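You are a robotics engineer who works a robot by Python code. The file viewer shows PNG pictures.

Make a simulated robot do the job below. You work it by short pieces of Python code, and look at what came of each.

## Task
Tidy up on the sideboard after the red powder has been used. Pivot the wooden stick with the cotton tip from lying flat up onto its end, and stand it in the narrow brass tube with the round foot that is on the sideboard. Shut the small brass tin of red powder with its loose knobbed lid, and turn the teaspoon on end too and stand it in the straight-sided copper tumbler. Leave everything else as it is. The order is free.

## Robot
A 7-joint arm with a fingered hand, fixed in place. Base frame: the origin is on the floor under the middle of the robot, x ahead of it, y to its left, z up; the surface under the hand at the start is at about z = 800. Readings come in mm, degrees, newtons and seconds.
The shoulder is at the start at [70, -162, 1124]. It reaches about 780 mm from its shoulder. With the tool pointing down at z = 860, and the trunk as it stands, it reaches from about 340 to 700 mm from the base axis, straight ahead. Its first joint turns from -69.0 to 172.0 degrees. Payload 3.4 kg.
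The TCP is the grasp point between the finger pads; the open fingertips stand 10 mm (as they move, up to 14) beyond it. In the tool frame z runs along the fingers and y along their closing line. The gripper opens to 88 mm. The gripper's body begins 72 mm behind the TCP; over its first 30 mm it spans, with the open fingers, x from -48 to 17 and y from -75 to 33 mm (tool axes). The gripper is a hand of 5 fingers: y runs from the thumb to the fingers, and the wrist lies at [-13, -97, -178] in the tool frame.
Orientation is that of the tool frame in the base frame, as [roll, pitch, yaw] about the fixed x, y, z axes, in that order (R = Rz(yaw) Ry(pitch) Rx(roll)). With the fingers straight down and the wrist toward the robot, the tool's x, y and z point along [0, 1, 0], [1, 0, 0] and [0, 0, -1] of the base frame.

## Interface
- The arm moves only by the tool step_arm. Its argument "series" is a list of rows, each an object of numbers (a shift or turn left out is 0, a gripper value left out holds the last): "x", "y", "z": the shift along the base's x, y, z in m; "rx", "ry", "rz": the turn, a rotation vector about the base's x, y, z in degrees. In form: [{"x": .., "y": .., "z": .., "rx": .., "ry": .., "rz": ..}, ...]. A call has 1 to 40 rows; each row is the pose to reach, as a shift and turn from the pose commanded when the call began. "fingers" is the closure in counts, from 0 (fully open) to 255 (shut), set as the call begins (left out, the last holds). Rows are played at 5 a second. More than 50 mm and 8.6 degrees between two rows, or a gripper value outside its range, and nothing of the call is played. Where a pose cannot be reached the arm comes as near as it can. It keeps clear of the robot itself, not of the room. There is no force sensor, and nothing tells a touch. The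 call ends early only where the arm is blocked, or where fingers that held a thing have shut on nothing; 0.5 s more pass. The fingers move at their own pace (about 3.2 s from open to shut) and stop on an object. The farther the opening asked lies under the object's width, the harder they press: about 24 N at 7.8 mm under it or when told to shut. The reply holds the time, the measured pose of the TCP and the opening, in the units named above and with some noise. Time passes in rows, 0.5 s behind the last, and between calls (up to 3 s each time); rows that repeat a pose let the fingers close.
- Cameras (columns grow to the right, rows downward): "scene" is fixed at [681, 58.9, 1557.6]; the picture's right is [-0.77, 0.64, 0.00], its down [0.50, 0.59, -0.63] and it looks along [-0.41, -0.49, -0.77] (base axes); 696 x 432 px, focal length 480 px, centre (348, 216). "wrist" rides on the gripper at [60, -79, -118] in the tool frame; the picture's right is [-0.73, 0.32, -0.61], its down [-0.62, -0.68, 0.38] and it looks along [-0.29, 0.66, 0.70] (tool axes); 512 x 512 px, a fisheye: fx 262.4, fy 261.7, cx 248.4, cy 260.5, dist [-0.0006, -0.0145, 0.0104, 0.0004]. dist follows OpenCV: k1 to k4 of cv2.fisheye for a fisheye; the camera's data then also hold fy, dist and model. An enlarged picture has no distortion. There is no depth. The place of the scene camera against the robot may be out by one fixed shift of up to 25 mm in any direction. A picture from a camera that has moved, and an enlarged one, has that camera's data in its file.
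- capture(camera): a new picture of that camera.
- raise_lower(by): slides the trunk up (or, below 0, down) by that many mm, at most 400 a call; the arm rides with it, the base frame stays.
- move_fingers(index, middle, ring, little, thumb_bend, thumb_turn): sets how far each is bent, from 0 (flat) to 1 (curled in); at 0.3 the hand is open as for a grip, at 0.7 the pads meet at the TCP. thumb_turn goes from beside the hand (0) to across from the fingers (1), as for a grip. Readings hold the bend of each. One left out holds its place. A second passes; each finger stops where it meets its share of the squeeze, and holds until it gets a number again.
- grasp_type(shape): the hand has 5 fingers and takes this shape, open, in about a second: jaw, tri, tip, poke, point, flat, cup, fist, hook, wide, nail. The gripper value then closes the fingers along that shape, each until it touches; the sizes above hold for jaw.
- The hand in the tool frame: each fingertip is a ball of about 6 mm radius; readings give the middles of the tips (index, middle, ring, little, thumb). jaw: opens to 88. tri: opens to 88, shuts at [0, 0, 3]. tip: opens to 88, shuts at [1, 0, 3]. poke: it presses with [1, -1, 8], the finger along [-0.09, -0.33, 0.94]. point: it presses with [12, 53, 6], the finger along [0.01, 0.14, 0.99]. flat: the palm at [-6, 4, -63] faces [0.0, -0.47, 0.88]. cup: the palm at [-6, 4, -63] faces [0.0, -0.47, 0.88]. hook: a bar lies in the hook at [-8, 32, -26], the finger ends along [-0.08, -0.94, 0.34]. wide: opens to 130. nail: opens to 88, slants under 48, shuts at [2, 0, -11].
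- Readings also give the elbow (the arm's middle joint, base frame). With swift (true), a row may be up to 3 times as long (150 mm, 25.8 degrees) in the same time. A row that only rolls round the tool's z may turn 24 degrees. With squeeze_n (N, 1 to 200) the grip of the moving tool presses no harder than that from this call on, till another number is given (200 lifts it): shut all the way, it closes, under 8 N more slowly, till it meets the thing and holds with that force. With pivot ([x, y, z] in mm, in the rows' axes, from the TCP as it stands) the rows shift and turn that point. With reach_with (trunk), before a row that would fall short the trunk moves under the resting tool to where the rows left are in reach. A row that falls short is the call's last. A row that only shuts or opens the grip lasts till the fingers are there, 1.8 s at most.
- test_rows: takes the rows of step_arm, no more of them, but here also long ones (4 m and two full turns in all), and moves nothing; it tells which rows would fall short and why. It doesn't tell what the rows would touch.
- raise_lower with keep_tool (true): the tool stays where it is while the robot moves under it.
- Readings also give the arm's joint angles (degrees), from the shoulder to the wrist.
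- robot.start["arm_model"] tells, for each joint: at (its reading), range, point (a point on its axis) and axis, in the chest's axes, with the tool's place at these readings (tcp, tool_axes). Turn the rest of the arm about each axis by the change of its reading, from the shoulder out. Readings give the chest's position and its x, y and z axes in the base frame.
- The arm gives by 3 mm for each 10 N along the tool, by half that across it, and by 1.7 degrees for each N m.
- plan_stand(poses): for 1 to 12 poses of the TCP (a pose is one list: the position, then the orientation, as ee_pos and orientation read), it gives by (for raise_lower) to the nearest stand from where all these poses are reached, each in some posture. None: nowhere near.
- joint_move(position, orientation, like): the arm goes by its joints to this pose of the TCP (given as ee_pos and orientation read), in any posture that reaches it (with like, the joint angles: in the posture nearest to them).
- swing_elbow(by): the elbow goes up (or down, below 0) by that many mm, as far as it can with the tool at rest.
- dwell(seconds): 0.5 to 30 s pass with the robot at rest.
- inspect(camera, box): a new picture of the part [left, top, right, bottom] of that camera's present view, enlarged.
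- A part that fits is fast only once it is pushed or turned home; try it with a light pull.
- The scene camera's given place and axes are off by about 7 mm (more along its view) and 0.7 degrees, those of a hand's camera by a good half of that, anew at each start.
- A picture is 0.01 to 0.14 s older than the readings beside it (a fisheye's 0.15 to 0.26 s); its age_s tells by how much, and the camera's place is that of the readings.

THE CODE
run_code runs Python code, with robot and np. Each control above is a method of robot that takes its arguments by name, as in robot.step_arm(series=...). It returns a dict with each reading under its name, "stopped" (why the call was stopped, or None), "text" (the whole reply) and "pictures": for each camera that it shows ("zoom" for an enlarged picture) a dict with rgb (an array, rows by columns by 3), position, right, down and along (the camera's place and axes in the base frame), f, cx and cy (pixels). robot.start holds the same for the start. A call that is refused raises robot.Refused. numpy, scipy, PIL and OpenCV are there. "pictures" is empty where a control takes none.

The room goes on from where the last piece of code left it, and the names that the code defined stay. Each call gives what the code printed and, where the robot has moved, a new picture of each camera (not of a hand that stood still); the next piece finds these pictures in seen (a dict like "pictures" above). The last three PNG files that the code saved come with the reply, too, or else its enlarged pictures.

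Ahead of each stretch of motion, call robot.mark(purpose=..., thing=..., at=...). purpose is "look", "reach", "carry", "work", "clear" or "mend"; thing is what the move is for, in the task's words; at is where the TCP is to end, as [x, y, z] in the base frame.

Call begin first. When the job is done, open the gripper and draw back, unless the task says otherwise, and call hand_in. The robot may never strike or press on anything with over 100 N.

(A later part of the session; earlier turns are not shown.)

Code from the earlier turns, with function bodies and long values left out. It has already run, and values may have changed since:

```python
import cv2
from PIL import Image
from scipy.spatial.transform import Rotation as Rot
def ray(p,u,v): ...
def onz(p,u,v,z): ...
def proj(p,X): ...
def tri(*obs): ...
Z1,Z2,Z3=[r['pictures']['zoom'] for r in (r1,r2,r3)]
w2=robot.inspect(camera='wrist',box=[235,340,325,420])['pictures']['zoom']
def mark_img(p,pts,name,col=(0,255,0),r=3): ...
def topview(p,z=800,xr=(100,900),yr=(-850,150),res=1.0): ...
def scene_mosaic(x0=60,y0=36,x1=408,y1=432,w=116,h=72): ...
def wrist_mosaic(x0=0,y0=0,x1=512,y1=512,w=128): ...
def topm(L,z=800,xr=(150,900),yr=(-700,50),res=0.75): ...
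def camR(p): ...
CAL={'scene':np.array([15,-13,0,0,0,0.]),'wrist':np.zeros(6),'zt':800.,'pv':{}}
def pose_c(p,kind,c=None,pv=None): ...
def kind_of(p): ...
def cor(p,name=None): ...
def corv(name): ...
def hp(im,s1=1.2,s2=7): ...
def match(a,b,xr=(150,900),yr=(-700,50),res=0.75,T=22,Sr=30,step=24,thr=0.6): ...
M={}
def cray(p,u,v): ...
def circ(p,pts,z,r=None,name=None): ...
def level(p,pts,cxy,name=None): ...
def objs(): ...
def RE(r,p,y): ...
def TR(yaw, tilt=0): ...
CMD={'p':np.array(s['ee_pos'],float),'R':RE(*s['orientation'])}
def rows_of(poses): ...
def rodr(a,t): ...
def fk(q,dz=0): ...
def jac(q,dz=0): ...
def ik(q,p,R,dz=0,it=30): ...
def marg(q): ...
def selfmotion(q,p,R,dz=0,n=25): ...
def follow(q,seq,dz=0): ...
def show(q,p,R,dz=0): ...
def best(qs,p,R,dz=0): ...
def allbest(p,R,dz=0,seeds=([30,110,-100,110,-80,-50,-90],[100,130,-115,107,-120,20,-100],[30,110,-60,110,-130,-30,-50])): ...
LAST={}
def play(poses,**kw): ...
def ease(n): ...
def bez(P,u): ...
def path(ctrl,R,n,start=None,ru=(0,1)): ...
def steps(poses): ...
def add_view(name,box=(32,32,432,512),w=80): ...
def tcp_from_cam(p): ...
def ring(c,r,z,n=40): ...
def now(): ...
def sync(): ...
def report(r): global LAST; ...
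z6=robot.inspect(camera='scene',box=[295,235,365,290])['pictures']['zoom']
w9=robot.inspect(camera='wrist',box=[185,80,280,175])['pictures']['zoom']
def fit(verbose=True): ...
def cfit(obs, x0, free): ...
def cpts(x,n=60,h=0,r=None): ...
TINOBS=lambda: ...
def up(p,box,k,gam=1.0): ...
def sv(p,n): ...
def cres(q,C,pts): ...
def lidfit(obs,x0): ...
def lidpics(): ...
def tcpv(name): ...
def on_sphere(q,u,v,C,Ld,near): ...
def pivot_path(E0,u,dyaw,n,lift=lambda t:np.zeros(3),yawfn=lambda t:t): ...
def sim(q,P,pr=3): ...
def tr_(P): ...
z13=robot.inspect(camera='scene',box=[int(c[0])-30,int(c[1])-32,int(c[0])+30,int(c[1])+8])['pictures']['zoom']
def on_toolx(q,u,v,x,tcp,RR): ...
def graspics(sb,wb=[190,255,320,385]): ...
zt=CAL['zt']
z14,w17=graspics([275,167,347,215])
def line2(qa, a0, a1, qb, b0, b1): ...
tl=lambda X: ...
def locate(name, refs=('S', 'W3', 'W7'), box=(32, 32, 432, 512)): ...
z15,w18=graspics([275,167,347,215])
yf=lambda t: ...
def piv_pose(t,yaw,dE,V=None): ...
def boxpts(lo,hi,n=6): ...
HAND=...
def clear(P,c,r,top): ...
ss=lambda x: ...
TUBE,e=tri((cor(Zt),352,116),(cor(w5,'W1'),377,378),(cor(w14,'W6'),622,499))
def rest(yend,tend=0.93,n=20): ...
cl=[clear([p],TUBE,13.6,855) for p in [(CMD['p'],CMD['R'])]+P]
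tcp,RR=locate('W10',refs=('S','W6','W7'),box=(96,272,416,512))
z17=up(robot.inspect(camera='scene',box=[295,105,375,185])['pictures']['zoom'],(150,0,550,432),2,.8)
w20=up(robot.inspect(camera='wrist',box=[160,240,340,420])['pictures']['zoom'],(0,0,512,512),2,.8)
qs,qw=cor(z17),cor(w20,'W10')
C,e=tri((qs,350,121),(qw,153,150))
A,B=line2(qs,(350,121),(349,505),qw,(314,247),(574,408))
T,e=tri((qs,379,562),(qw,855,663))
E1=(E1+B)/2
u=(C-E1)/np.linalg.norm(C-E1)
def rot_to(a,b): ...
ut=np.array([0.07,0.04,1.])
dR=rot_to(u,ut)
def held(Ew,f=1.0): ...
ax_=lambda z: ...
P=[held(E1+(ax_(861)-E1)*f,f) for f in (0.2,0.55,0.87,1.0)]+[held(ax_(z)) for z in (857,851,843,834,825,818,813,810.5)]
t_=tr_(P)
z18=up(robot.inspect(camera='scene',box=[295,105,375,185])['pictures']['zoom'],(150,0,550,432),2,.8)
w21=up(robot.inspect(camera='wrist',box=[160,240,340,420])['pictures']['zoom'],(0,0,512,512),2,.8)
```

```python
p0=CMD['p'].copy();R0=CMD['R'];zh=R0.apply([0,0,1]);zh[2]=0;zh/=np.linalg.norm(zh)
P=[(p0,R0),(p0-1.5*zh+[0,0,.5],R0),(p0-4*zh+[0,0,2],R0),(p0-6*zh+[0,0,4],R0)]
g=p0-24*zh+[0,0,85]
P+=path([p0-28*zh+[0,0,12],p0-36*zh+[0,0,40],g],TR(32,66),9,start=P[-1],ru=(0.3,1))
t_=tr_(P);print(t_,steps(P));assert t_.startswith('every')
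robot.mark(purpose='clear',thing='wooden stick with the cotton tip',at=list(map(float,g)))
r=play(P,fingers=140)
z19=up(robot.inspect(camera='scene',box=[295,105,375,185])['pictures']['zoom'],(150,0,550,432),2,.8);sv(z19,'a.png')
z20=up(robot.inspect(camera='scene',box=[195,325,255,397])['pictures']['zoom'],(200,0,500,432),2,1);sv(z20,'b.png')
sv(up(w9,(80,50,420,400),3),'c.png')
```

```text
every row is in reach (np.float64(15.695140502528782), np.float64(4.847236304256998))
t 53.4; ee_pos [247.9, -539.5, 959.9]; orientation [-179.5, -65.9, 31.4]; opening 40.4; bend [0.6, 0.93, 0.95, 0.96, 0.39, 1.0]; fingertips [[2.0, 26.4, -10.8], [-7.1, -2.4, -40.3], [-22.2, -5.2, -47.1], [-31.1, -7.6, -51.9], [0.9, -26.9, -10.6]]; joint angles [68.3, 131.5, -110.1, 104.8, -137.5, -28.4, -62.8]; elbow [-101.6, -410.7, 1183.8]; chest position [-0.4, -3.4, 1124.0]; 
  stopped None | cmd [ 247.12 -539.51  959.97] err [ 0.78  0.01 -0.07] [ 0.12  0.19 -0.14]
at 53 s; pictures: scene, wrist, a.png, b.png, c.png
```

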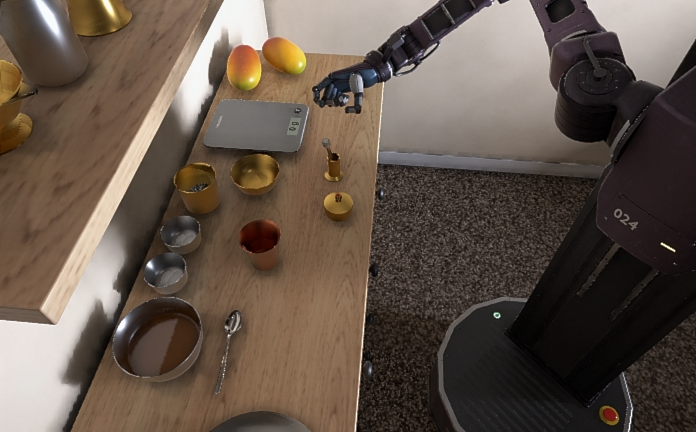

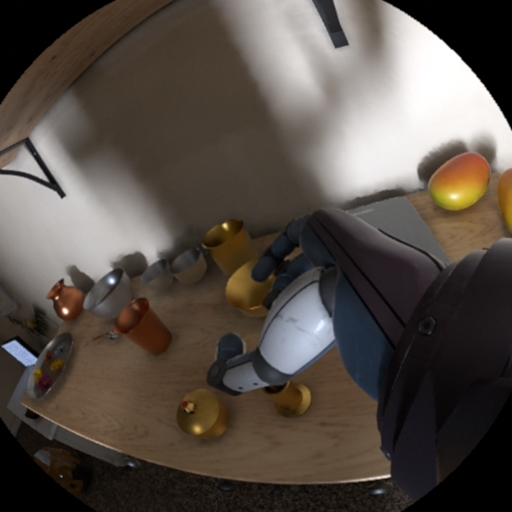

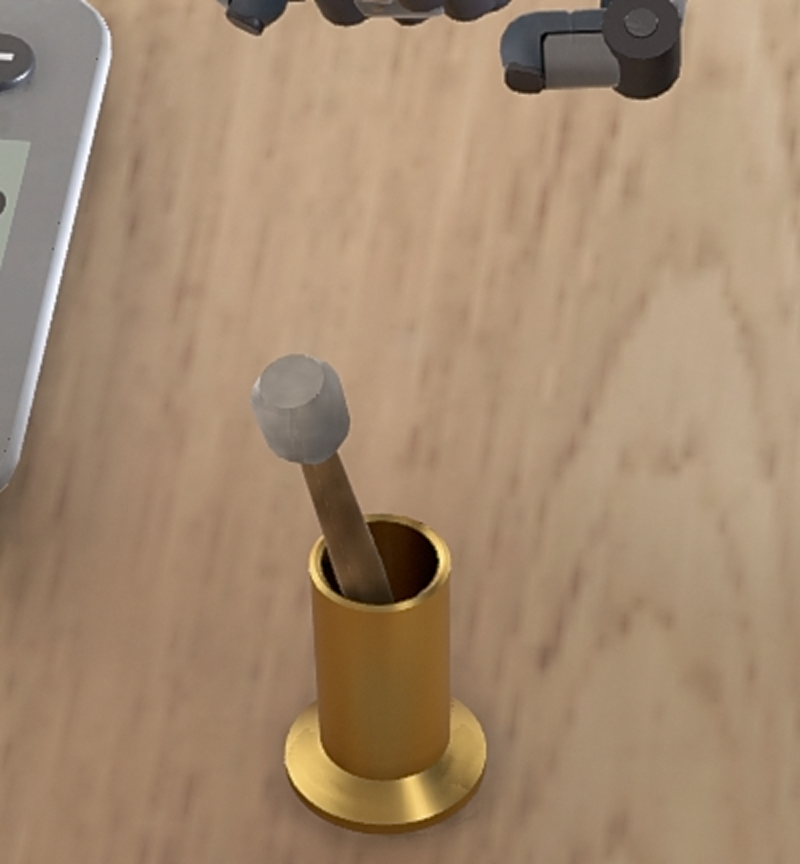

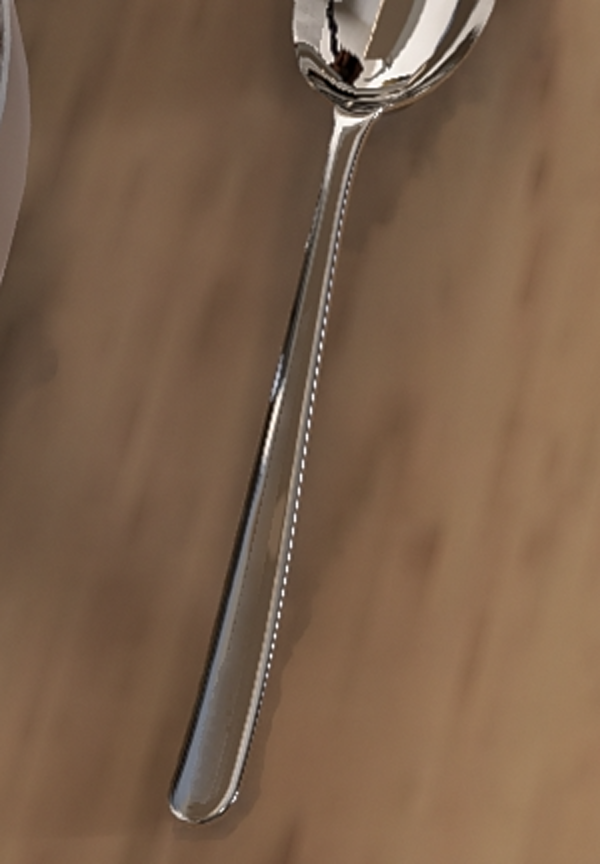

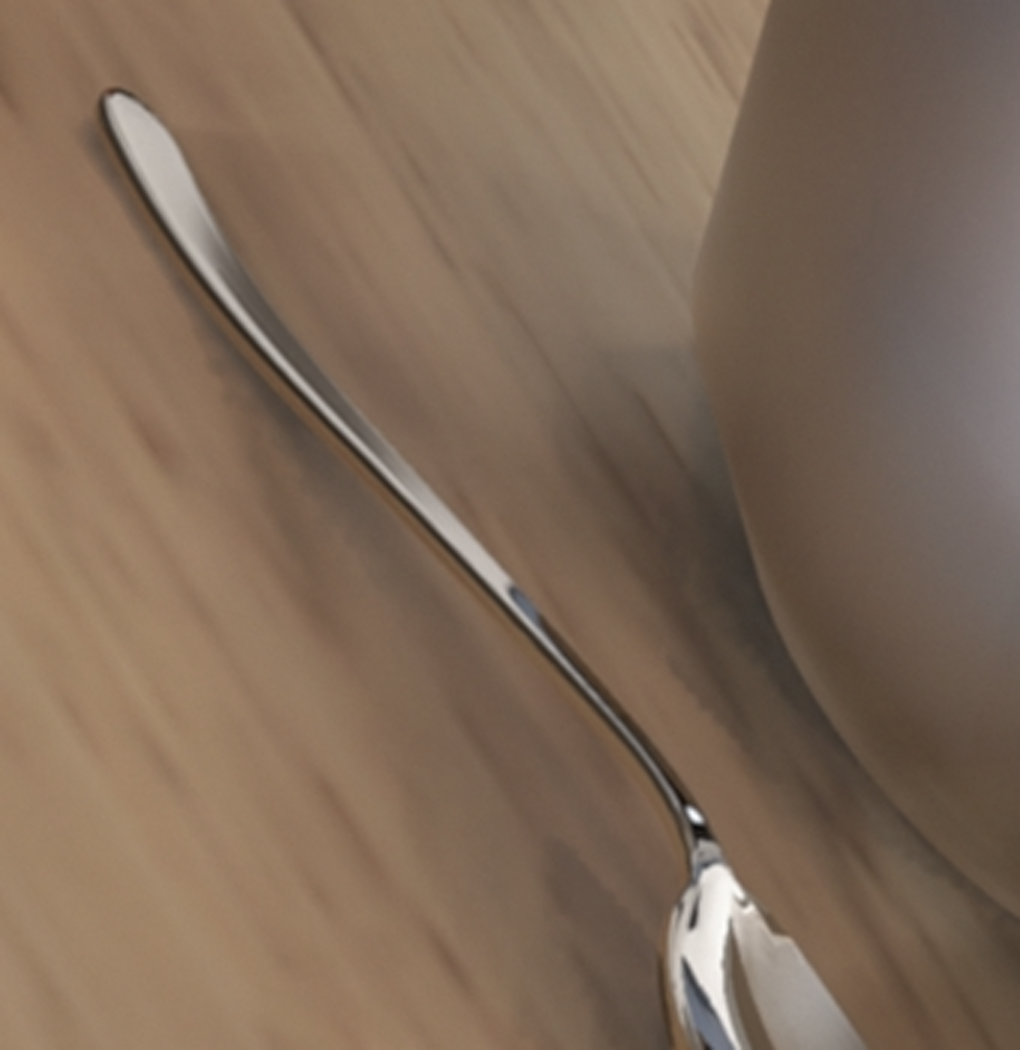

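```python
w9b=up(w9,(80,50,420,400),3);qw=cor(w9b,'W2');qs=cor(z20)
SP_END,e=tri((qs,197,820),(qw,112,93));print(SP_END,e)
SP_TIP,e=tri((cor(Z3),375,45),(cor(w9,'W2'),401,486),(cor(w2,'W0'),236,322));print(SP_TIP,e)
sx=SP_END-SP_TIP;sx[2]=0;sx/=np.linalg.norm(sx);sy=np.array([sx[1],-sx[0],0]);spyaw=np.degrees(np.arctan2(sx[1],sx[0]));print(spyaw)
prof=[]
for uv in ((112,95),(155,172),(190,240),(235,305),(300,382),(380,465),(450,535),(520,607),(590,688),(645,757),(690,820),(708,865)):
    o,dd=ray(qw,*uv);X=o+dd*((SP_END-o)@sy)/(dd@sy);prof.append([(SP_END-X)@sx,X[2]-zt]);print(np.round(prof[-1],1))
prof=np.array(prof)
for a,b in (((172,790),(243,800)),((193,700),(265,712)),((220,600),(284,612)),((245,500),(300,510)),((268,400),(316,408)),((292,300),(331,307)),((319,200),(347,205))):
    A=onz(qs,*a,808);sdist=(SP_END-A)@sx;h=zt+np.interp(sdist,*prof.T);A=onz(qs,*a,h);B=onz(qs,*b,h);print(round((SP_END-A)@sx),'w',round((A-B)@sy,1),'mid',round(((A+B)/2-SP_END)@sy,1))
bb=robot.inspect(camera='scene',box=[100,290,220,390])['pictures']['zoom'];sv(bb,'a.png')
Image.fromarray(topm(corv('W1'),860,(560,860),(-520,-220),.5)).save('b.png');Image.fromarray(topm(corv('S'),860,(560,860),(-520,-220),.5)).save('c.png')
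```

```text
[ 687.33 -280.53  802.84] [0.32093477366931966, 0.3209347736693664]
[ 590.78 -379.32  810.16] [0.5361260119380891, 0.7696860114268665, 1.2212744753154985]
45.66026106525605
[-0.3  2.2]
[7.7 1.8]
[14.4  1.2]
[22.   1.6]
[32.   3.1]
[43.5  5.7]
[53.4  8. ]
[63.2 10.2]
[73.4 11.9]
[81.6 12.9]
[88.8 13.4]
[92.8 12.6]
4 w 9.4 mid -0.1
16 w 9.7 mid 0.3
29 w 8.8 mid 0.2
41 w 7.6 mid 0.1
54 w 6.6 mid -0.0
67 w 5.5 mid -0.1
80 w 4.0 mid -0.1
at 53 s; pictures: a.png, b.png, c.png
```

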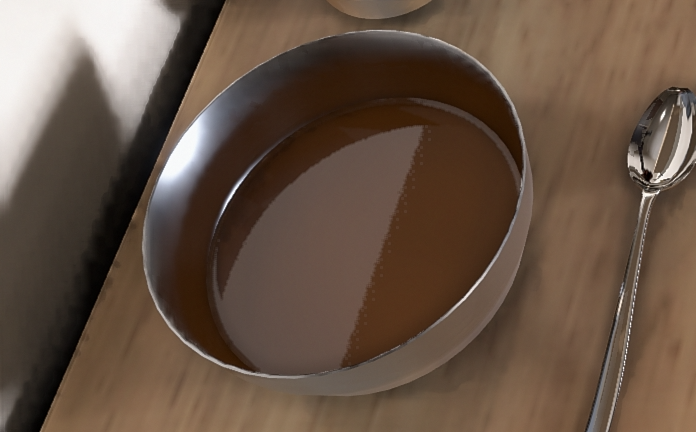

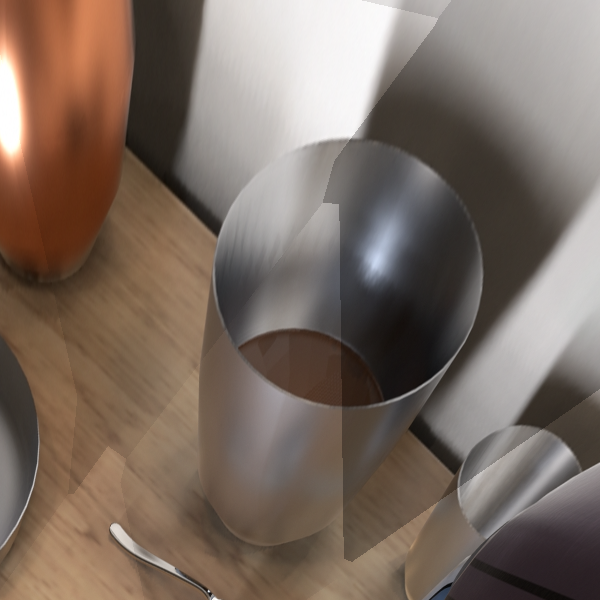

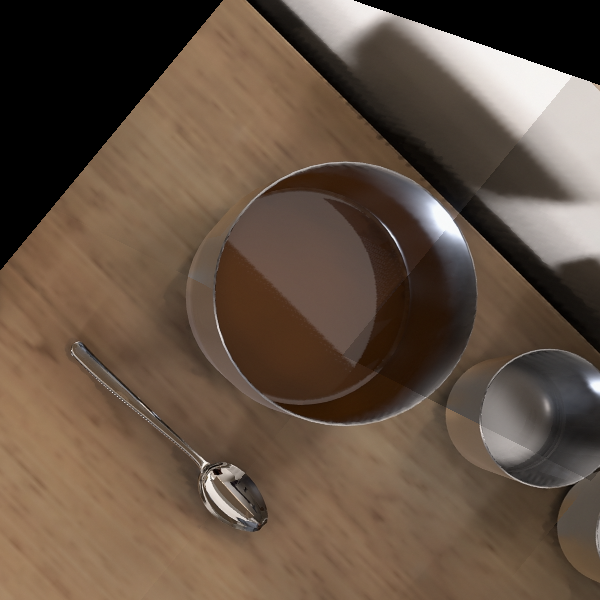

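```python
def virt(L,target,f,size=(800,800),up_=np.array([0,0,1.])):
    o=L[0]['position'];a=np.array(target,float)-o;a/=np.linalg.norm(a);rt=np.cross(a,up_);rt/=np.linalg.norm(rt);dn=np.cross(a,rt)
    U,V=np.meshgrid(np.arange(size[0])+.5,np.arange(size[1])+.5)
    X=o+100*(a+((U.ravel()-size[0]/2)/f)[:,None]*rt+((V.ravel()-size[1]/2)/f)[:,None]*dn)
    out=np.zeros((size[1],size[0],3),np.uint8);best=np.zeros(U.shape)
    for p in L:
        uv=proj(p,X).reshape(*U.shape,2).astype(np.float32);h,w=p['rgb'].shape[:2]
        m=np.minimum(np.minimum(uv[...,0],w-uv[...,0]),np.minimum(uv[...,1],h-uv[...,1]))+0.5
        im=cv2.remap(np.ascontiguousarray(p['rgb']),uv[...,0]-.5,uv[...,1]-.5,cv2.INTER_LINEAR,borderMode=cv2.BORDER_REPLICATE);k=m>best;out[k]=im[k];best[k]=m[k]
    return dict(rgb=out,position=o,right=rt,down=dn,along=a,f=f,cx=size[0]/2,cy=size[1]/2)
v1=virt(corv('W1'),[713,-391,840],2000,(800,600));v2=virt(corv('W2'),[713,-391,840],2000,(800,600))
tv=lambda j,i:[860-i*.5,-220-j*.5,860]
pw=proj(v1,[tv(215,272),tv(483,277),tv(350,139),tv(350,407)])
BW,e=cfit([(v1,list(pw)),(cor(bb),[(142,245),(527,170),(380,30),(280,378),(470,293),(200,110)])],[713,-391,864,65,0,0],[0,1,2,3]);print(BW,e)
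BPROF=np.array([[0,35],[10,47],[20,55],[30,60],[45,63],[BW[2]-zt,BW[3]]])
pts=np.vstack([ring(BW,r_,zt+h,90) for h,r_ in BPROF])
mark_img(v2,pts,'a.png',r=1)
tcp,RR=locate('W11',refs=('S','W6','W7'),box=(96,272,416,512))
z21=up(robot.inspect(camera='scene',box=[305,55,395,120])['pictures']['zoom'],(0,0,696,432),2,.7);sv(z21,'b.png')
sv(up(z6,(60,0,420,330),3,.7),'c.png')
```

```text
[ 713.32 -390.27  864.26   65.5     0.      0.  ] 1.7131369599388546
W11 [ 135.1 -517.  1061.7] [ 135.1 -517.  1061.7] [ 135.1 -517.  1061.7]
426 [ 1.89  0.05 -0.34  0.32 -0.06  0.03]
at 53 s; pictures: a.png, b.png, c.png
```

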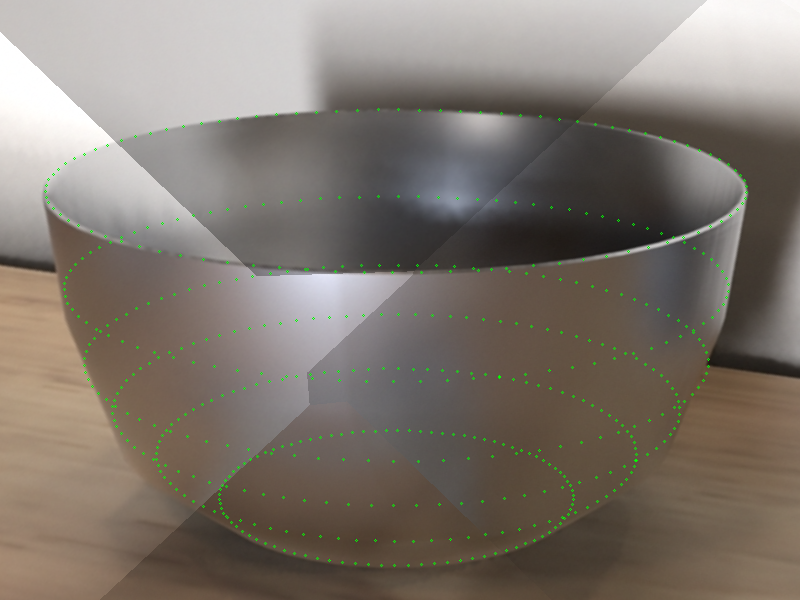

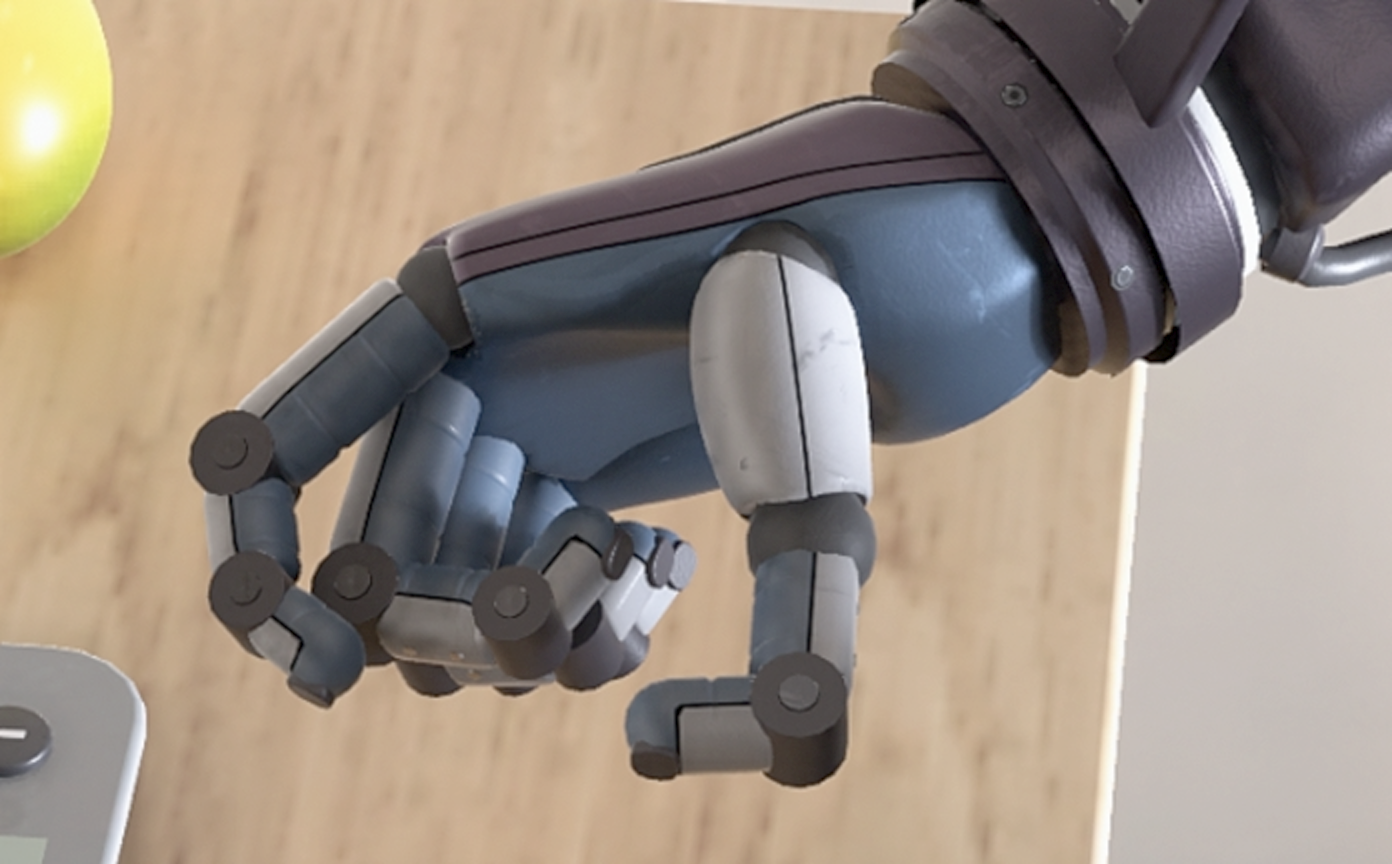

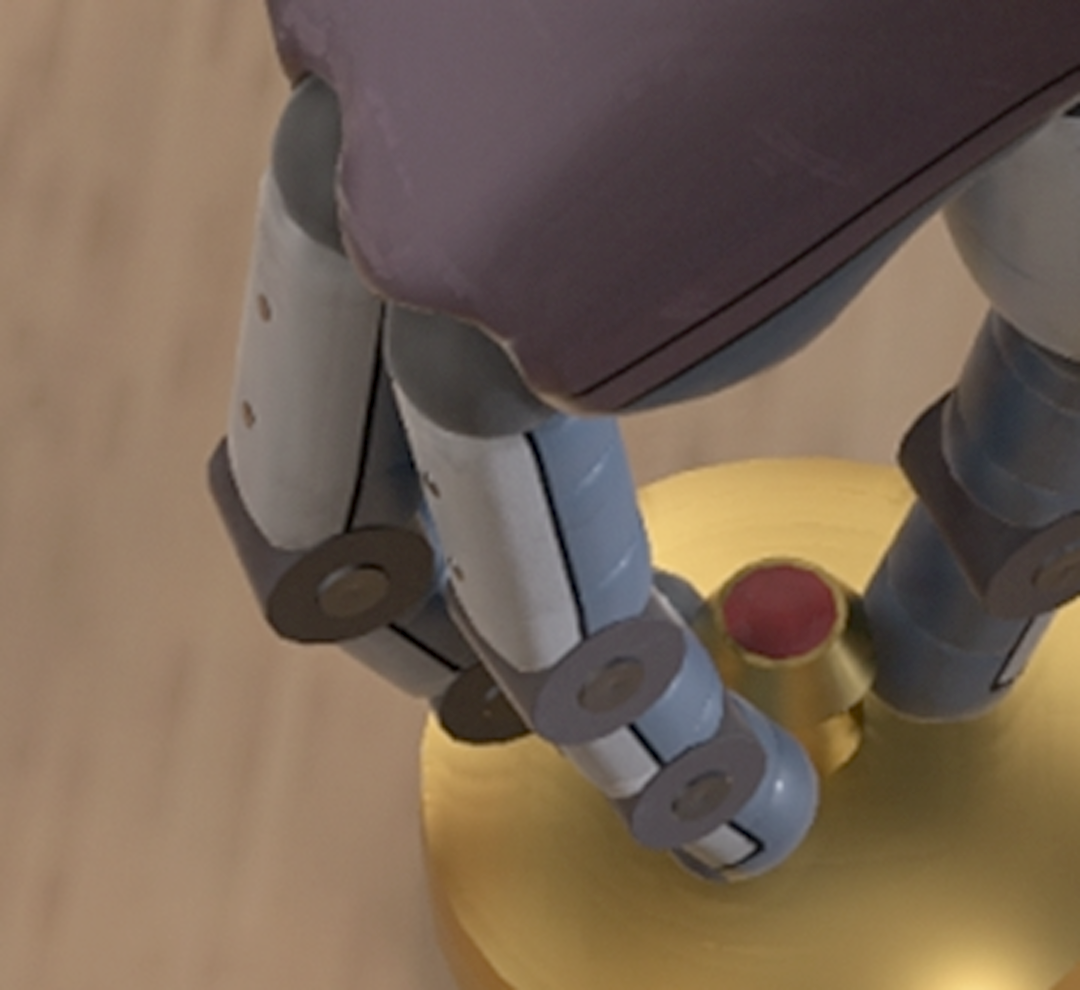

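```python
def toolcam(p,view):
    t,R=tcpv(view);q=cor(p);Ri=R.inv();q.update(position=Ri.apply(q['position']-t),right=Ri.apply(q['right']),down=Ri.apply(q['down']),along=Ri.apply(q['along']));return q
a13=toolcam(up(z13,(0,0,696,432),2),'W7');a14=toolcam(z14,'W8');a15=toolcam(z15,'W9');a21=toolcam(z21,'W11');a6=toolcam(up(z6,(60,0,420,330),3),'W2');b17=toolcam(w17,'W8');b17.update(toolcam(dict(w17),'W8'))
a17=toolcam(z17,'W10')
for n,obs in (('iPIP',[(a13,347,235),(a14,-3,355)]),('iDIP',[(a13,424,463),(a14,112,464)]),('mDIP',[(a13,757,411),(a14,348,366)]),('mPIP',[(a13,516,350),(a14,140,335),(a21,350,580)]),('tIP',[(a13,1076,613),(a14,650,522)]),('iMCP',[(a14,100,175),(a21,447,297),(a6,495,340)]),('iPIP shut',[(a15,71,380),(a17,195,128)]),('tIP shut',[(a15,642,520),(a17,503,248)])):
    print(n,*tri(*obs))
print('mMCP',on_toolx(cor(up(z6,(60,0,420,330),3)),385,160,-8,*tcpv('W2')))
print('scale',np.linalg.norm(a13['position'])/a13['f'],np.linalg.norm(a6['position'])/a6['f'])
```

```text
iPIP [  8.28  40.86 -31.15] [0.395016826059572, 0.39501682605951066]
iDIP [  6.59  29.44 -13.41] [0.19255739798302685, 0.19255739798306956]
mDIP [ -2.68   3.27 -25.46] [0.20338259576918172, 0.20338259576921935]
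mPIP [ -2.48  27.57 -25.4 ] [0.6374488207607745, 0.38458938807194265, 0.751055031740687]
tIP [  5.99 -33.37 -16.44] [0.18218244507644485, 0.18218244507644477]
iMCP [ 10.32  24.03 -66.67] [0.7290464152565425, 0.25941626362206, 0.5520076665452918]
iPIP shut [  8.45  34.05 -29.05] [0.17629346124504325, 0.17629346124507053]
tIP shut [  6.24 -29.5  -16.25] [1.0105887040014714, 1.01058870400147]
mMCP [ -8.    26.56 -66.42]
scale 0.09098347170287932 0.07631418651565193
at 53 s; pictures: none, as the robot has not moved
```

```python
BPROF=np.array([[0,36],[10,49],[15,54],[20,56],[30,60],[38,63],[64,65.6]])
def seg(a,b,r0,r1,n=7):return np.linspace([*a,r0],[*b,r1],n)
def handballs(op):
    k=(op-18)/2
    pip=[2,41+.8*k,-31-.25*k];dip=[1.5,29.5+k,-13.4];tip=[2.4,15+k,-10.5];ip=[0,-33.5-k,-16.4]
    B=[seg([10,24,-66.7],pip,8.7,7),seg(pip,dip,6.7,6),seg(dip,tip,6,6.8),seg([-3,pip[1],pip[2]],[6,pip[1],pip[2]],6.7,6.7,3),
       seg([-8,26.5,-66.4],[-9,27.5,-25.4],8.8,7.2),seg([-24,23,-69],[-23,23,-30],8.5,7),seg([-39,16,-74],[-33,15,-40],8,6.5),
       seg([10,21,-72],[-8,24,-72],9,9),seg([-8,24,-72],[-24,21,-74],9,9),seg([-24,21,-74],[-39,14,-78],9,9),
       seg([-9,27.5,-25.4],[-9,3,-25.4],7,6.5),seg([1.5,-15-k,-10.5],ip,6.8,7.4),seg(ip,[0,-38-.5*k,-47],7.4,10)]
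    return np.vstack(B)
hs=np.linspace(0,64,33);rs=np.interp(hs,*BPROF.T)
def bowlclear(p,R,op):
    B=handballs(op);X=R.apply(B[:,:3])+p;rho=np.linalg.norm(X[:,:2]-BW[:2],axis=1);h=X[:,2]-zt
    d=np.hypot(rho[:,None]-rs,h[:,None]-hs).min(1);d=np.where((h<64)&(rho<np.interp(h,hs,rs)),-d,d)-B[:,3]
    return round(d.min(),1),round((h-B[:,3]).min(),1),B[d.argmin(),:3].round()
def spgrip(s_,tilt,roll,dyaw,dy):
    R=TR(spyaw+dyaw,tilt)*Rot.from_euler('x',-roll,degrees=True)
    Gp=SP_END-s_*sx;Gp[2]=zt+np.interp(s_,*prof.T)
    return Gp-R.apply([2.2,0,-7.0])+dy*sy,R
print(spgrip(35,0,10,0,0)[1].apply([0,0,-60])@sy)
for s_ in (28,33,38,43):
    for tilt,roll,dyaw in ((-10,0,0),(-13,6,0),(-13,10,0),(-13,6,8),(-18,8,5)):
        p,R=spgrip(s_,tilt,roll,dyaw,-1.5);print(s_,tilt,roll,dyaw,bowlclear(p,R,14))
for tilt,roll,dyaw in ((-13,6,0),(-13,10,5)):
    p,R=spgrip(35,tilt,roll,dyaw,-1.5);q=allbest(p,R,0,seeds=([86,60,-100,70,-145,54,-78],));print(q.round(),marg(q),fk(q)[2][3])
```

```text
-10.41889066001583
28 -10 0 0 (np.float64(-0.4), np.float64(-0.9), array([ -3.,  39., -30.]))
28 -13 6 0 (np.float64(1.4), np.float64(-2.1), array([ -3.,  39., -30.]))
28 -13 10 0 (np.float64(2.4), np.float64(-3.0), array([ -3.,  39., -30.]))
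28 -13 6 8 (np.float64(4.2), np.float64(-2.1), array([ -3.,  39., -30.]))
28 -18 8 5 (np.float64(5.0), np.float64(-2.5), array([ -3.,  39., -30.]))
33 -10 0 0 (np.float64(-2.7), np.float64(-0.0), array([ -3.,  39., -30.]))
33 -13 6 0 (np.float64(-1.1), np.float64(-1.2), array([ -3.,  39., -30.]))
33 -13 10 0 (np.float64(-0.0), np.float64(-2.1), array([ -3.,  39., -30.]))
33 -13 6 8 (np.float64(1.5), np.float64(-1.2), array([ -3.,  39., -30.]))
33 -18 8 5 (np.float64(2.3), np.float64(-1.7), array([ -3.,  39., -30.]))
38 -10 0 0 (np.float64(-4.8), np.float64(1.1), array([ -3.,  39., -30.]))
38 -13 6 0 (np.float64(-3.3), np.float64(-0.1), array([ -3.,  39., -30.]))
38 -13 10 0 (np.float64(-2.2), np.float64(-1.0), array([ -3.,  39., -30.]))
38 -13 6 8 (np.float64(-1.0), np.float64(-0.1), array([ -3.,  39., -30.]))
38 -18 8 5 (np.float64(-0.2), np.float64(-0.6), array([ -3.,  39., -30.]))
43 -10 0 0 (np.float64(-7.2), np.float64(2.2), array([ -3.,  39., -30.]))
43 -13 6 0 (np.float64(-5.3), np.float64(1.0), array([ -3.,  39., -30.]))
43 -13 10 0 (np.float64(-4.0), np.float64(0.1), array([ -3.,  39., -30.]))
43 -13 6 8 (np.float64(-3.2), np.float64(1.0), array([ -3.,  39., -30.]))
43 -18 8 5 (np.float64(-2.5), np.float64(0.5), array([ -3.,  39., -30.]))
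[  84.   22. -123.   44. -118.   60.  -97.] 20.579524087698246 [ 362.47 -254.6  1076.13]
[  85.   25. -125.   53. -126.   58.  -92.] 21.78292555940311 [ 357.11 -272.77 1083.23]
at 53 s; pictures: none, as the robot has not moved
```

```python
for s_ in (30,34,38):
    for tilt,roll,dyaw in ((-13,0,20),(-13,0,30),(-13,0,40),(-20,0,25),(-20,0,35),(-13,5,25),(-20,5,25)):
        p,R=spgrip(s_,tilt,roll,dyaw,-1.0);print(s_,tilt,roll,dyaw,bowlclear(p,R,18),'way down',min(bowlclear(p+[0,0,h],R,18)[0] for h in range(0,70,3)))
for tilt,roll,dyaw in ((-13,0,30),(-20,0,30),(-13,0,15)):
    p,R=spgrip(35,tilt,roll,dyaw,-1.5);q=allbest(p,R,0,seeds=([86,60,-100,70,-145,54,-78],));print(q.round(),marg(q),fk(q)[2][3])
Image.fromarray(topm(corv('W0'),825,(560,960),(-320,80),.5)).save('a.png')
```

```text
30 -13 0 20 (np.float64(0.8), np.float64(-0.6), array([-37.,  16., -63.])) way down -1.7
30 -13 0 30 (np.float64(-1.1), np.float64(-0.6), array([-37.,  16., -63.])) way down -1.4
30 -13 0 40 (np.float64(-1.9), np.float64(-0.6), array([-37.,  16., -63.])) way down -2.1
30 -20 0 25 (np.float64(4.1), np.float64(-0.8), array([-36.,  16., -57.])) way down 0.9
30 -20 0 35 (np.float64(3.8), np.float64(-0.8), array([-36.,  16., -57.])) way down 2.3
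30 -13 5 25 (np.float64(3.6), np.float64(-1.7), array([-23.,  23., -36.])) way down 0.2
30 -20 5 25 (np.float64(5.7), np.float64(-1.7), array([-23.,  23., -30.])) way down 2.8
34 -13 0 20 (np.float64(-0.2), np.float64(0.1), array([-24.,  23., -62.])) way down -2.7
34 -13 0 30 (np.float64(-1.7), np.float64(0.1), array([-36.,  16., -57.])) way down -2.6
34 -13 0 40 (np.float64(-2.8), np.float64(0.1), array([-36.,  16., -57.])) way down -3.2
34 -20 0 25 (np.float64(3.0), np.float64(-0.0), array([-23.,  23., -30.])) way down -0.5
34 -20 0 35 (np.float64(2.6), np.float64(-0.0), array([-36.,  16., -57.])) way down 0.8
34 -13 5 25 (np.float64(2.4), np.float64(-0.9), array([-23.,  23., -36.])) way down -1.0
34 -20 5 25 (np.float64(4.4), np.float64(-0.9), array([-23.,  23., -30.])) way down 1.6
38 -13 0 20 (np.float64(-1.3), np.float64(1.0), array([-24.,  23., -62.])) way down -3.6
38 -13 0 30 (np.float64(-2.4), np.float64(1.0), array([-36.,  16., -57.])) way down -3.5
38 -13 0 40 (np.float64(-3.8), np.float64(1.0), array([-36.,  16., -57.])) way down -3.9
38 -20 0 25 (np.float64(1.7), np.float64(0.9), array([-23.,  23., -30.])) way down -1.6
38 -20 0 35 (np.float64(1.7), np.float64(0.9), array([-36.,  16., -57.])) way down -0.6
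38 -13 5 25 (np.float64(1.4), np.float64(-0.1), array([-23.,  23., -36.])) way down -1.9
38 -20 5 25 (np.float64(3.2), np.float64(-0.1), array([-23.,  23., -30.])) way down 0.5
[  82.   34. -110.   54. -122.   47. -127.] 33.83632245841416 [ 337.67 -311.24 1075.15]
[  82.   31. -111.   53. -126.   52. -126.] 28.87872887187997 [ 344.89 -296.76 1072.89]
[  83.   28. -116.   48. -118.   54. -114.] 26.89872668995863 [ 352.54 -282.13 1078.25]
at 53 s; pictures: a.png
```

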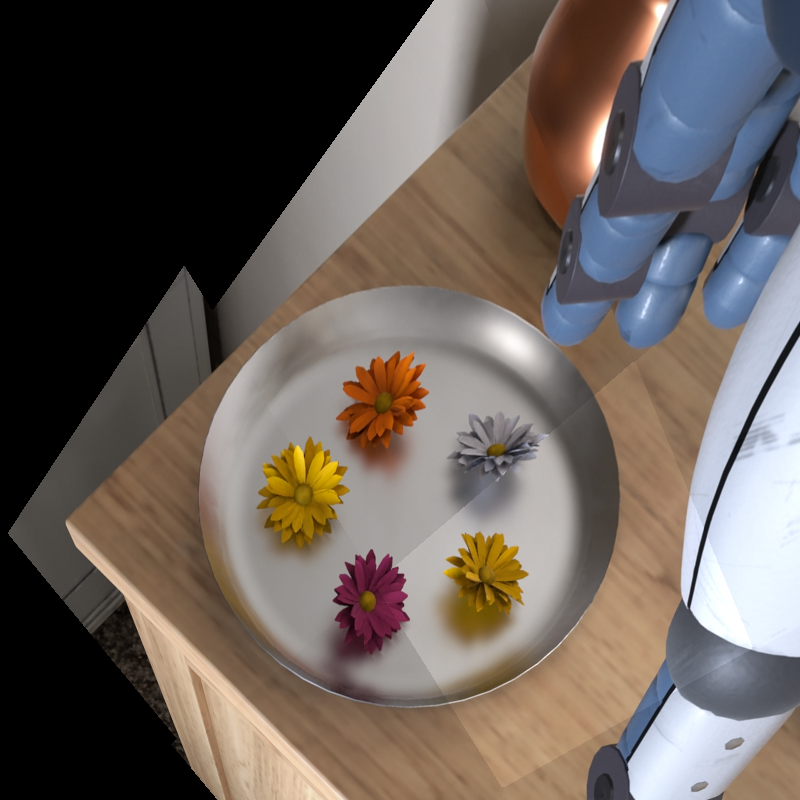

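```python
def spg2(s_,tilt,dyaw,dy,hn):
    p,R=spgrip(s_,tilt,0,dyaw,dy);p=p.copy();p[2]+=hn-bowlclear(p,R,17)[1];return p,R
pA,RA=spg2(22,-17,12,-0.5,0.6);pB,RB=spgrip(38,-13,0,12,-14)
print(pA,bowlclear(pA,RA,18),pB,bowlclear(pB,RB,18))
g=pA+[0,0,14]+8*sx-1*sy
qn=np.array(LAST['joint angles'])
P=path([[400,-480,1000],[640,-280,985],g+[0,0,70]+25*sx-20*sy,g],RA,24,ru=(0,.8))
print(tr_(P),steps(P),[bowlclear(p,R,18)[0] for p,R in P[-10:]]);Q=sim(qn,P,pr=2)
print('stick',clear(P,np.array([275,-528]),25,920),'tumbler',clear(P,np.array([492,-442]),37,873))
```

```text
[ 669.37 -299.42  798.25] (np.float64(4.9), np.float64(0.6), array([-23.,  23., -36.])) [ 648.77 -301.06  798.34] (np.float64(8.6), np.float64(1.0), array([ -3.,  41., -31.]))
every row is in reach (np.float64(46.07064192531627), np.float64(6.717556643649865)) [np.float64(58.1), np.float64(44.2), np.float64(33.8), np.float64(27.5), np.float64(20.8), np.float64(13.9), np.float64(10.8), np.float64(9.1), np.float64(7.9), np.float64(7.5)]
  max step [ 6. 13. 11. 11.  4. 16.  8.] min marg -4
     [  68.  132. -110.  105. -138.  -28.  -63.] [-105. -410. 1183.]
     [  67.  131. -108.  106. -138.  -26.  -63.] [-100. -413. 1185.]
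     [  65.  129. -100.  111. -138.  -15.  -65.] [ -87. -420. 1190.]
     [  62.  123.  -88.  117. -138.    3.  -66.] [ -55. -437. 1192.]
     [  52.  110.  -68.  120. -134.   26.  -71.] [  12. -460. 1183.]
     [  52.   87.  -52.  115. -130.   58.  -87.] [ 111. -469. 1114.]
     [  62.   64.  -55.  102. -137.   78. -101.] [ 218. -428. 1064.]
     [  69.   46.  -62.   83. -143.   84. -112.] [ 291. -368. 1054.]
     [  73.   33.  -68.   63. -146.   84. -122.] [ 335. -307. 1054.]
     [  74.   24.  -72.   47. -148.   78. -128.] [ 354. -263. 1050.]
     [  72.   21.  -72.   39. -149.   73. -129.] [ 357. -247. 1042.]
     [  71.   20.  -72.   35. -149.   69. -129.] [ 358. -240. 1037.]
     [  71.   19.  -72.   34. -149.   68. -130.] [ 357. -238. 1035.]
stick 19.1 tumbler 90.0
at 53 s; pictures: scene, wrist
```

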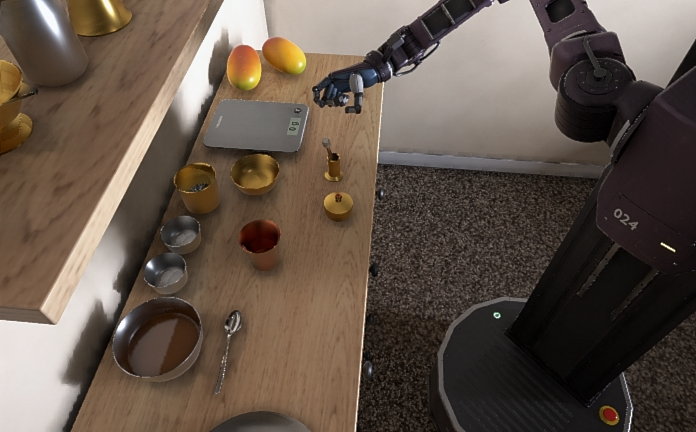

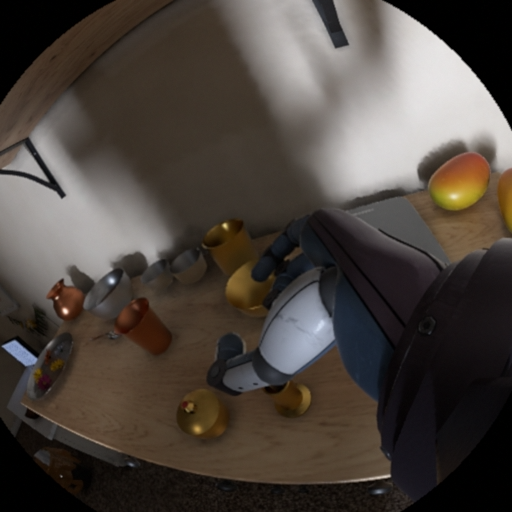

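```python
g=pA+[0,0,13]+13*sx-1*sy
P=path([[400,-490,1010],[640,-290,965],g+[0,0,65]+30*sx-22*sy,g],RA,25,ru=(0,.9))
t_=tr_(P);bc=[float(bowlclear(p,R,18)[0]) for p,R in P[-12:]];print(t_,steps(P),bc);Q=sim(qn,P,pr=0)
print('stick',clear(P,np.array([275,-528]),25,920),'tumbler',clear(P,np.array([492,-442]),37,873))
assert t_.startswith('every') and min(bc)>8
robot.mark(purpose='reach',thing='teaspoon',at=list(map(float,pB)))
r=play(P,fingers=203)
L=add_view('W12',box=(32,112,432,512))
for a in ('S','W1','W0'):M[(a,'W12')]=match(a,'W12',Sr=10,step=20)
fit(False);zt=CAL['zt']
tcp,RR=tcpv('W12');print(tcp,RR.as_euler('xyz',degrees=True))
z22=up(robot.inspect(camera='scene',box=[160,300,320,420])['pictures']['zoom'],(0,0,696,432),2,.8);sv(z22,'a.png')
w22=up(robot.inspect(camera='wrist',box=[170,190,350,390])['pictures']['zoom'],(0,0,512,512),2,.8);sv(w22,'b.png')
```

```text
every row is in reach (np.float64(44.8625429153723), np.float64(5.742550709370055)) [76.5, 60.2, 46.6, 36.3, 30.4, 26.4, 20.4, 15.8, 13.6, 11.7, 10.4, 9.9]
  max step [ 4. 11.  9.  9.  3. 14.  7.] min marg 3
stick 19.4 tumbler 78.9
t 58.9; ee_pos [679.0, -286.9, 809.9]; orientation [180.0, 17.0, 57.2]; opening 17.9; bend [0.72, 0.93, 0.95, 0.96, 0.5, 1.0]; fingertips [[2.6, 14.4, -9.8], [-7.1, -2.4, -40.3], [-22.2, -5.2, -47.1], [-31.1, -7.6, -51.9], [1.6, -15.2, -10.9]]; joint angles [76.5, 16.5, -93.4, 27.5, -131.0, 62.9, -126.2]; elbow [363.0, -223.6, 1052.9]; chest position [1.2, -1.5, 1125.0]; 
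  stopped None | cmd [ 677.74 -289.42  811.25] err [ 1.26  2.52 -1.35] [-0.   -0.   -0.46]
W12 [ 664.1 -169.7  903.7] [ 664.1 -169.7  903.7] [ 135.1 -517.  1061.7]
{'scene': array([ 11.48, -19.15,  -6.36,  -0.62,  -0.21,  -0.45]), 'wrist': array([ 5.45, -1.06, -2.05,  0.12, -0.22, -0.03]), 'zt': np.float64(799.9182738370204), 'pv': {'W0': array([ 0.03, -0.18, -0.56, -0.01,  0.08, -0.05]), 'W1': array([ 0.22, -0.68, -1.57, -0.03,  0.01, -0.08]), 'W2': array([ 0.64,  0.74, -0.5 , -0.02, -0.06, -0.  ]), 'W3': array([ 1.13,  0.95, -0.2 , -0.05,  0.01,  0.04]), 'W4': array([-0.51, -0.38,  0.88,  0.07, -0.11,  0.19]), 'W5': array([ 0.13,  0.61,  0.44, -0.01,  0.07, -0.06]), 'W6': array([-0.59,  0.59,  0.86,  0.05,  0.  ,  0.08]), 'W7': array([-1.47, -0.21,  0.19,  0.02, -0.11, -0.02]), 'W8': array([ 0.92, -1.18, -0.19,  0.  ,  0.05,  0.05]), 'W9': array([ 0.,  0., -0., -0., -0., -0.]), 'W10': array([ 0., -0.,  0.,  0.,  0., -0.]), 'W11': array([ 0., -0., -0., -0., -0., -0.]), 'W12': array([-1.09, -0.09,  0.74, -0.09, -0.01, -0.04])}}
[ 679.31 -289.53  810.15] [179.94  17.08  57.11]
at 59 s; pictures: scene, wrist, a.png, b.png
```

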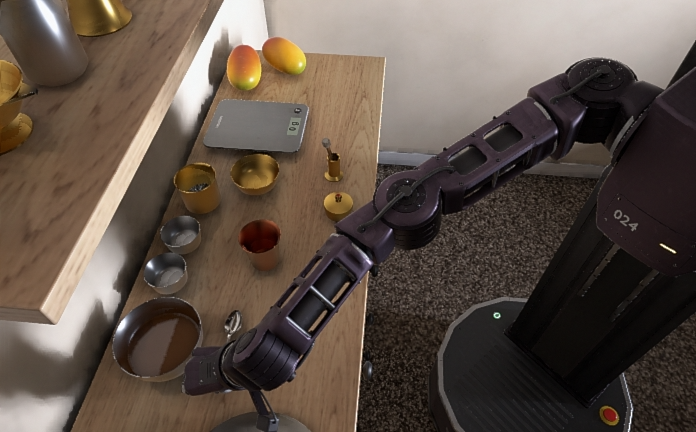

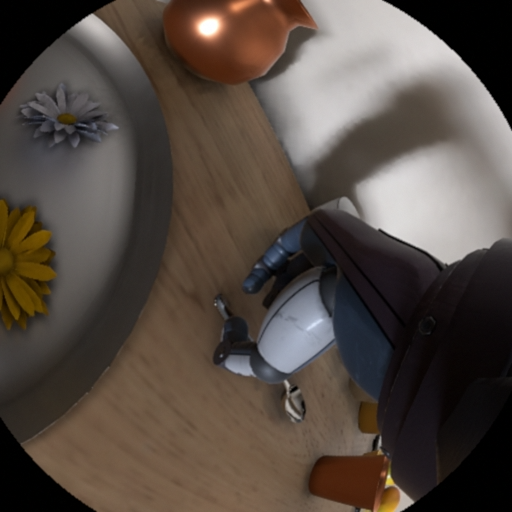

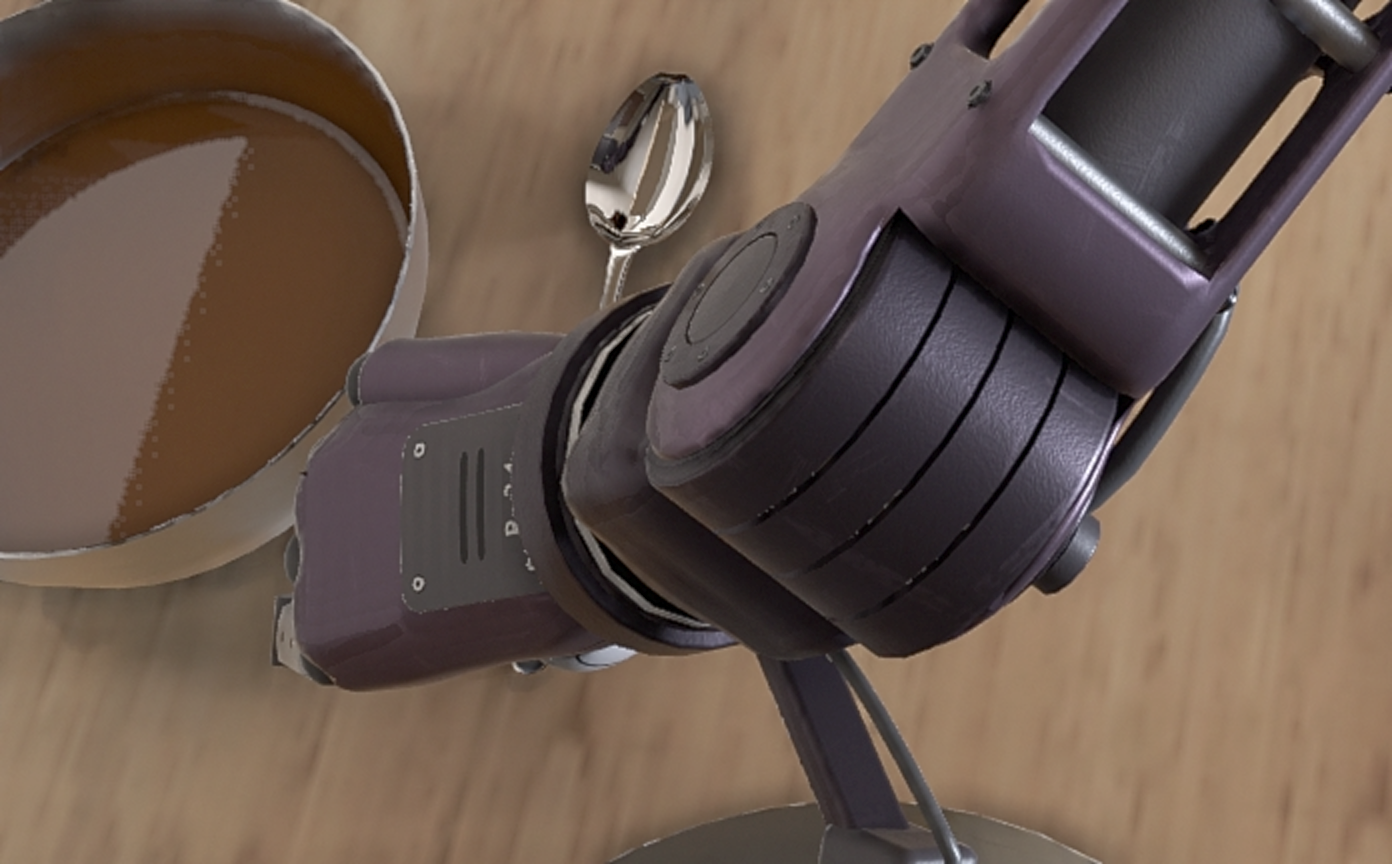

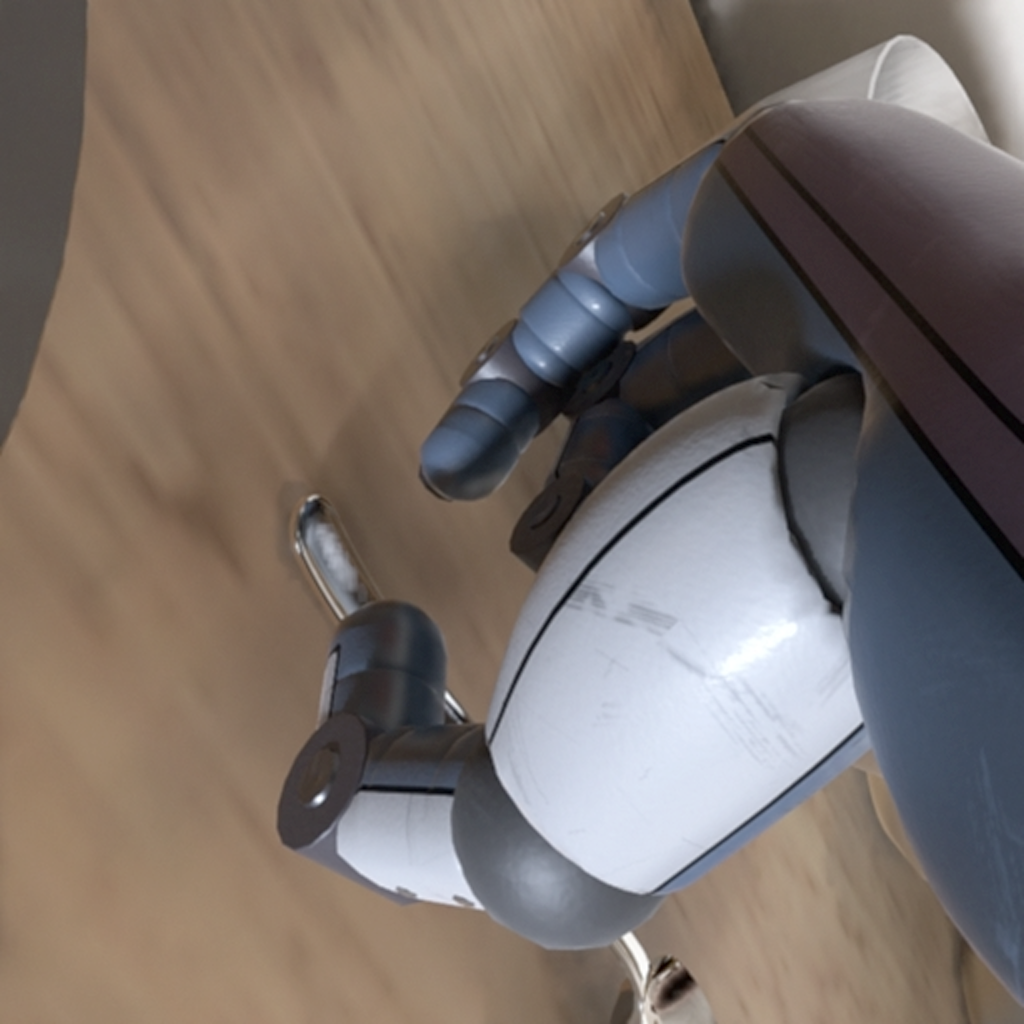

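```python
SP_END,e=tri((cor(z20),197,820),(cor(w9b,'W2'),112,93),(cor(w22,'W12'),308,499));print(SP_END,e)
SP_TIP,e=tri((cor(Z3),375,45),(cor(w9,'W2'),401,486));print(SP_TIP,e)
sx=SP_END-SP_TIP;sx[2]=0;sx/=np.linalg.norm(sx);sy=np.array([sx[1],-sx[0],0]);spyaw=np.degrees(np.arctan2(sx[1],sx[0]))
qw=cor(w9b,'W2');prof=[]
for uv in ((112,95),(155,172),(190,240),(235,305),(300,382),(380,465),(450,535),(520,607),(590,688),(645,757),(690,820),(708,865)):
    o,dd=ray(qw,*uv);X=o+dd*((SP_END-o)@sy)/(dd@sy);prof.append([(SP_END-X)@sx,X[2]-zt])
prof=np.array(prof);print(prof.T)
BW,e=cfit([(cor(bb),[(142,245),(527,170),(380,30),(280,378),(470,293),(200,110)])],[713,-391,zt+64,65.5,0,0],[0,1,3]);print(BW,e)
WID=np.array([[0,6],[4,9.4],[16,9.7],[29,8.8],[41,7.6],[54,6.6],[67,5.5],[80,4],[93,5]])
def spoon_pts(E_,sx_):
    sy_=np.array([sx_[1],-sx_[0],0]);out=[]
    for s_ in np.arange(0,94,2.):
        c=E_-s_*sx_;c[2]=zt+np.interp(s_,*prof.T)
        out+=[c+sg*sy_*np.interp(s_,*WID.T)/2 for sg in (1,-1)]
    return np.array(out)
mark_img(cor(w22,'W12'),spoon_pts(SP_END,sx),'a.png',r=1)
print('now',bowlclear(tcp,RR,18))
pA,RA=spg2(19,-17,12,-1.0,0.5);pB,RB=spgrip(39,-13,0,12,-15)
print(pA,bowlclear(pA,RA,18),pB,bowlclear(pB,RB,18))
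```

```text
[ 688.5  -280.66  802.8 ] [0.42924960113289135, 0.6930772851127844, 0.8514692720206554]
[ 591.7  -379.73  810.41] [0.1064381037241481, 0.10643810372402428]
[[-0.44  7.56 14.34 21.92 31.94 43.52 53.37 63.22 73.46 81.75 88.89 92.92]
 [ 1.98  1.55  0.9   1.32  2.86  5.4   7.73  9.93 11.62 12.66 13.16 12.31]]
[ 713.81 -390.3   863.92   65.97    0.      0.  ] 0.7094659943567228
now (np.float64(9.6), np.float64(12.8), array([-23.,  23., -30.]))
[ 672.29 -297.06  797.92] (np.float64(6.2), np.float64(0.5), array([-23.,  23., -36.])) [ 648.53 -301.21  798.  ] (np.float64(8.7), np.float64(1.0), array([ -3.,  41., -31.]))
at 59 s; pictures: a.png
```

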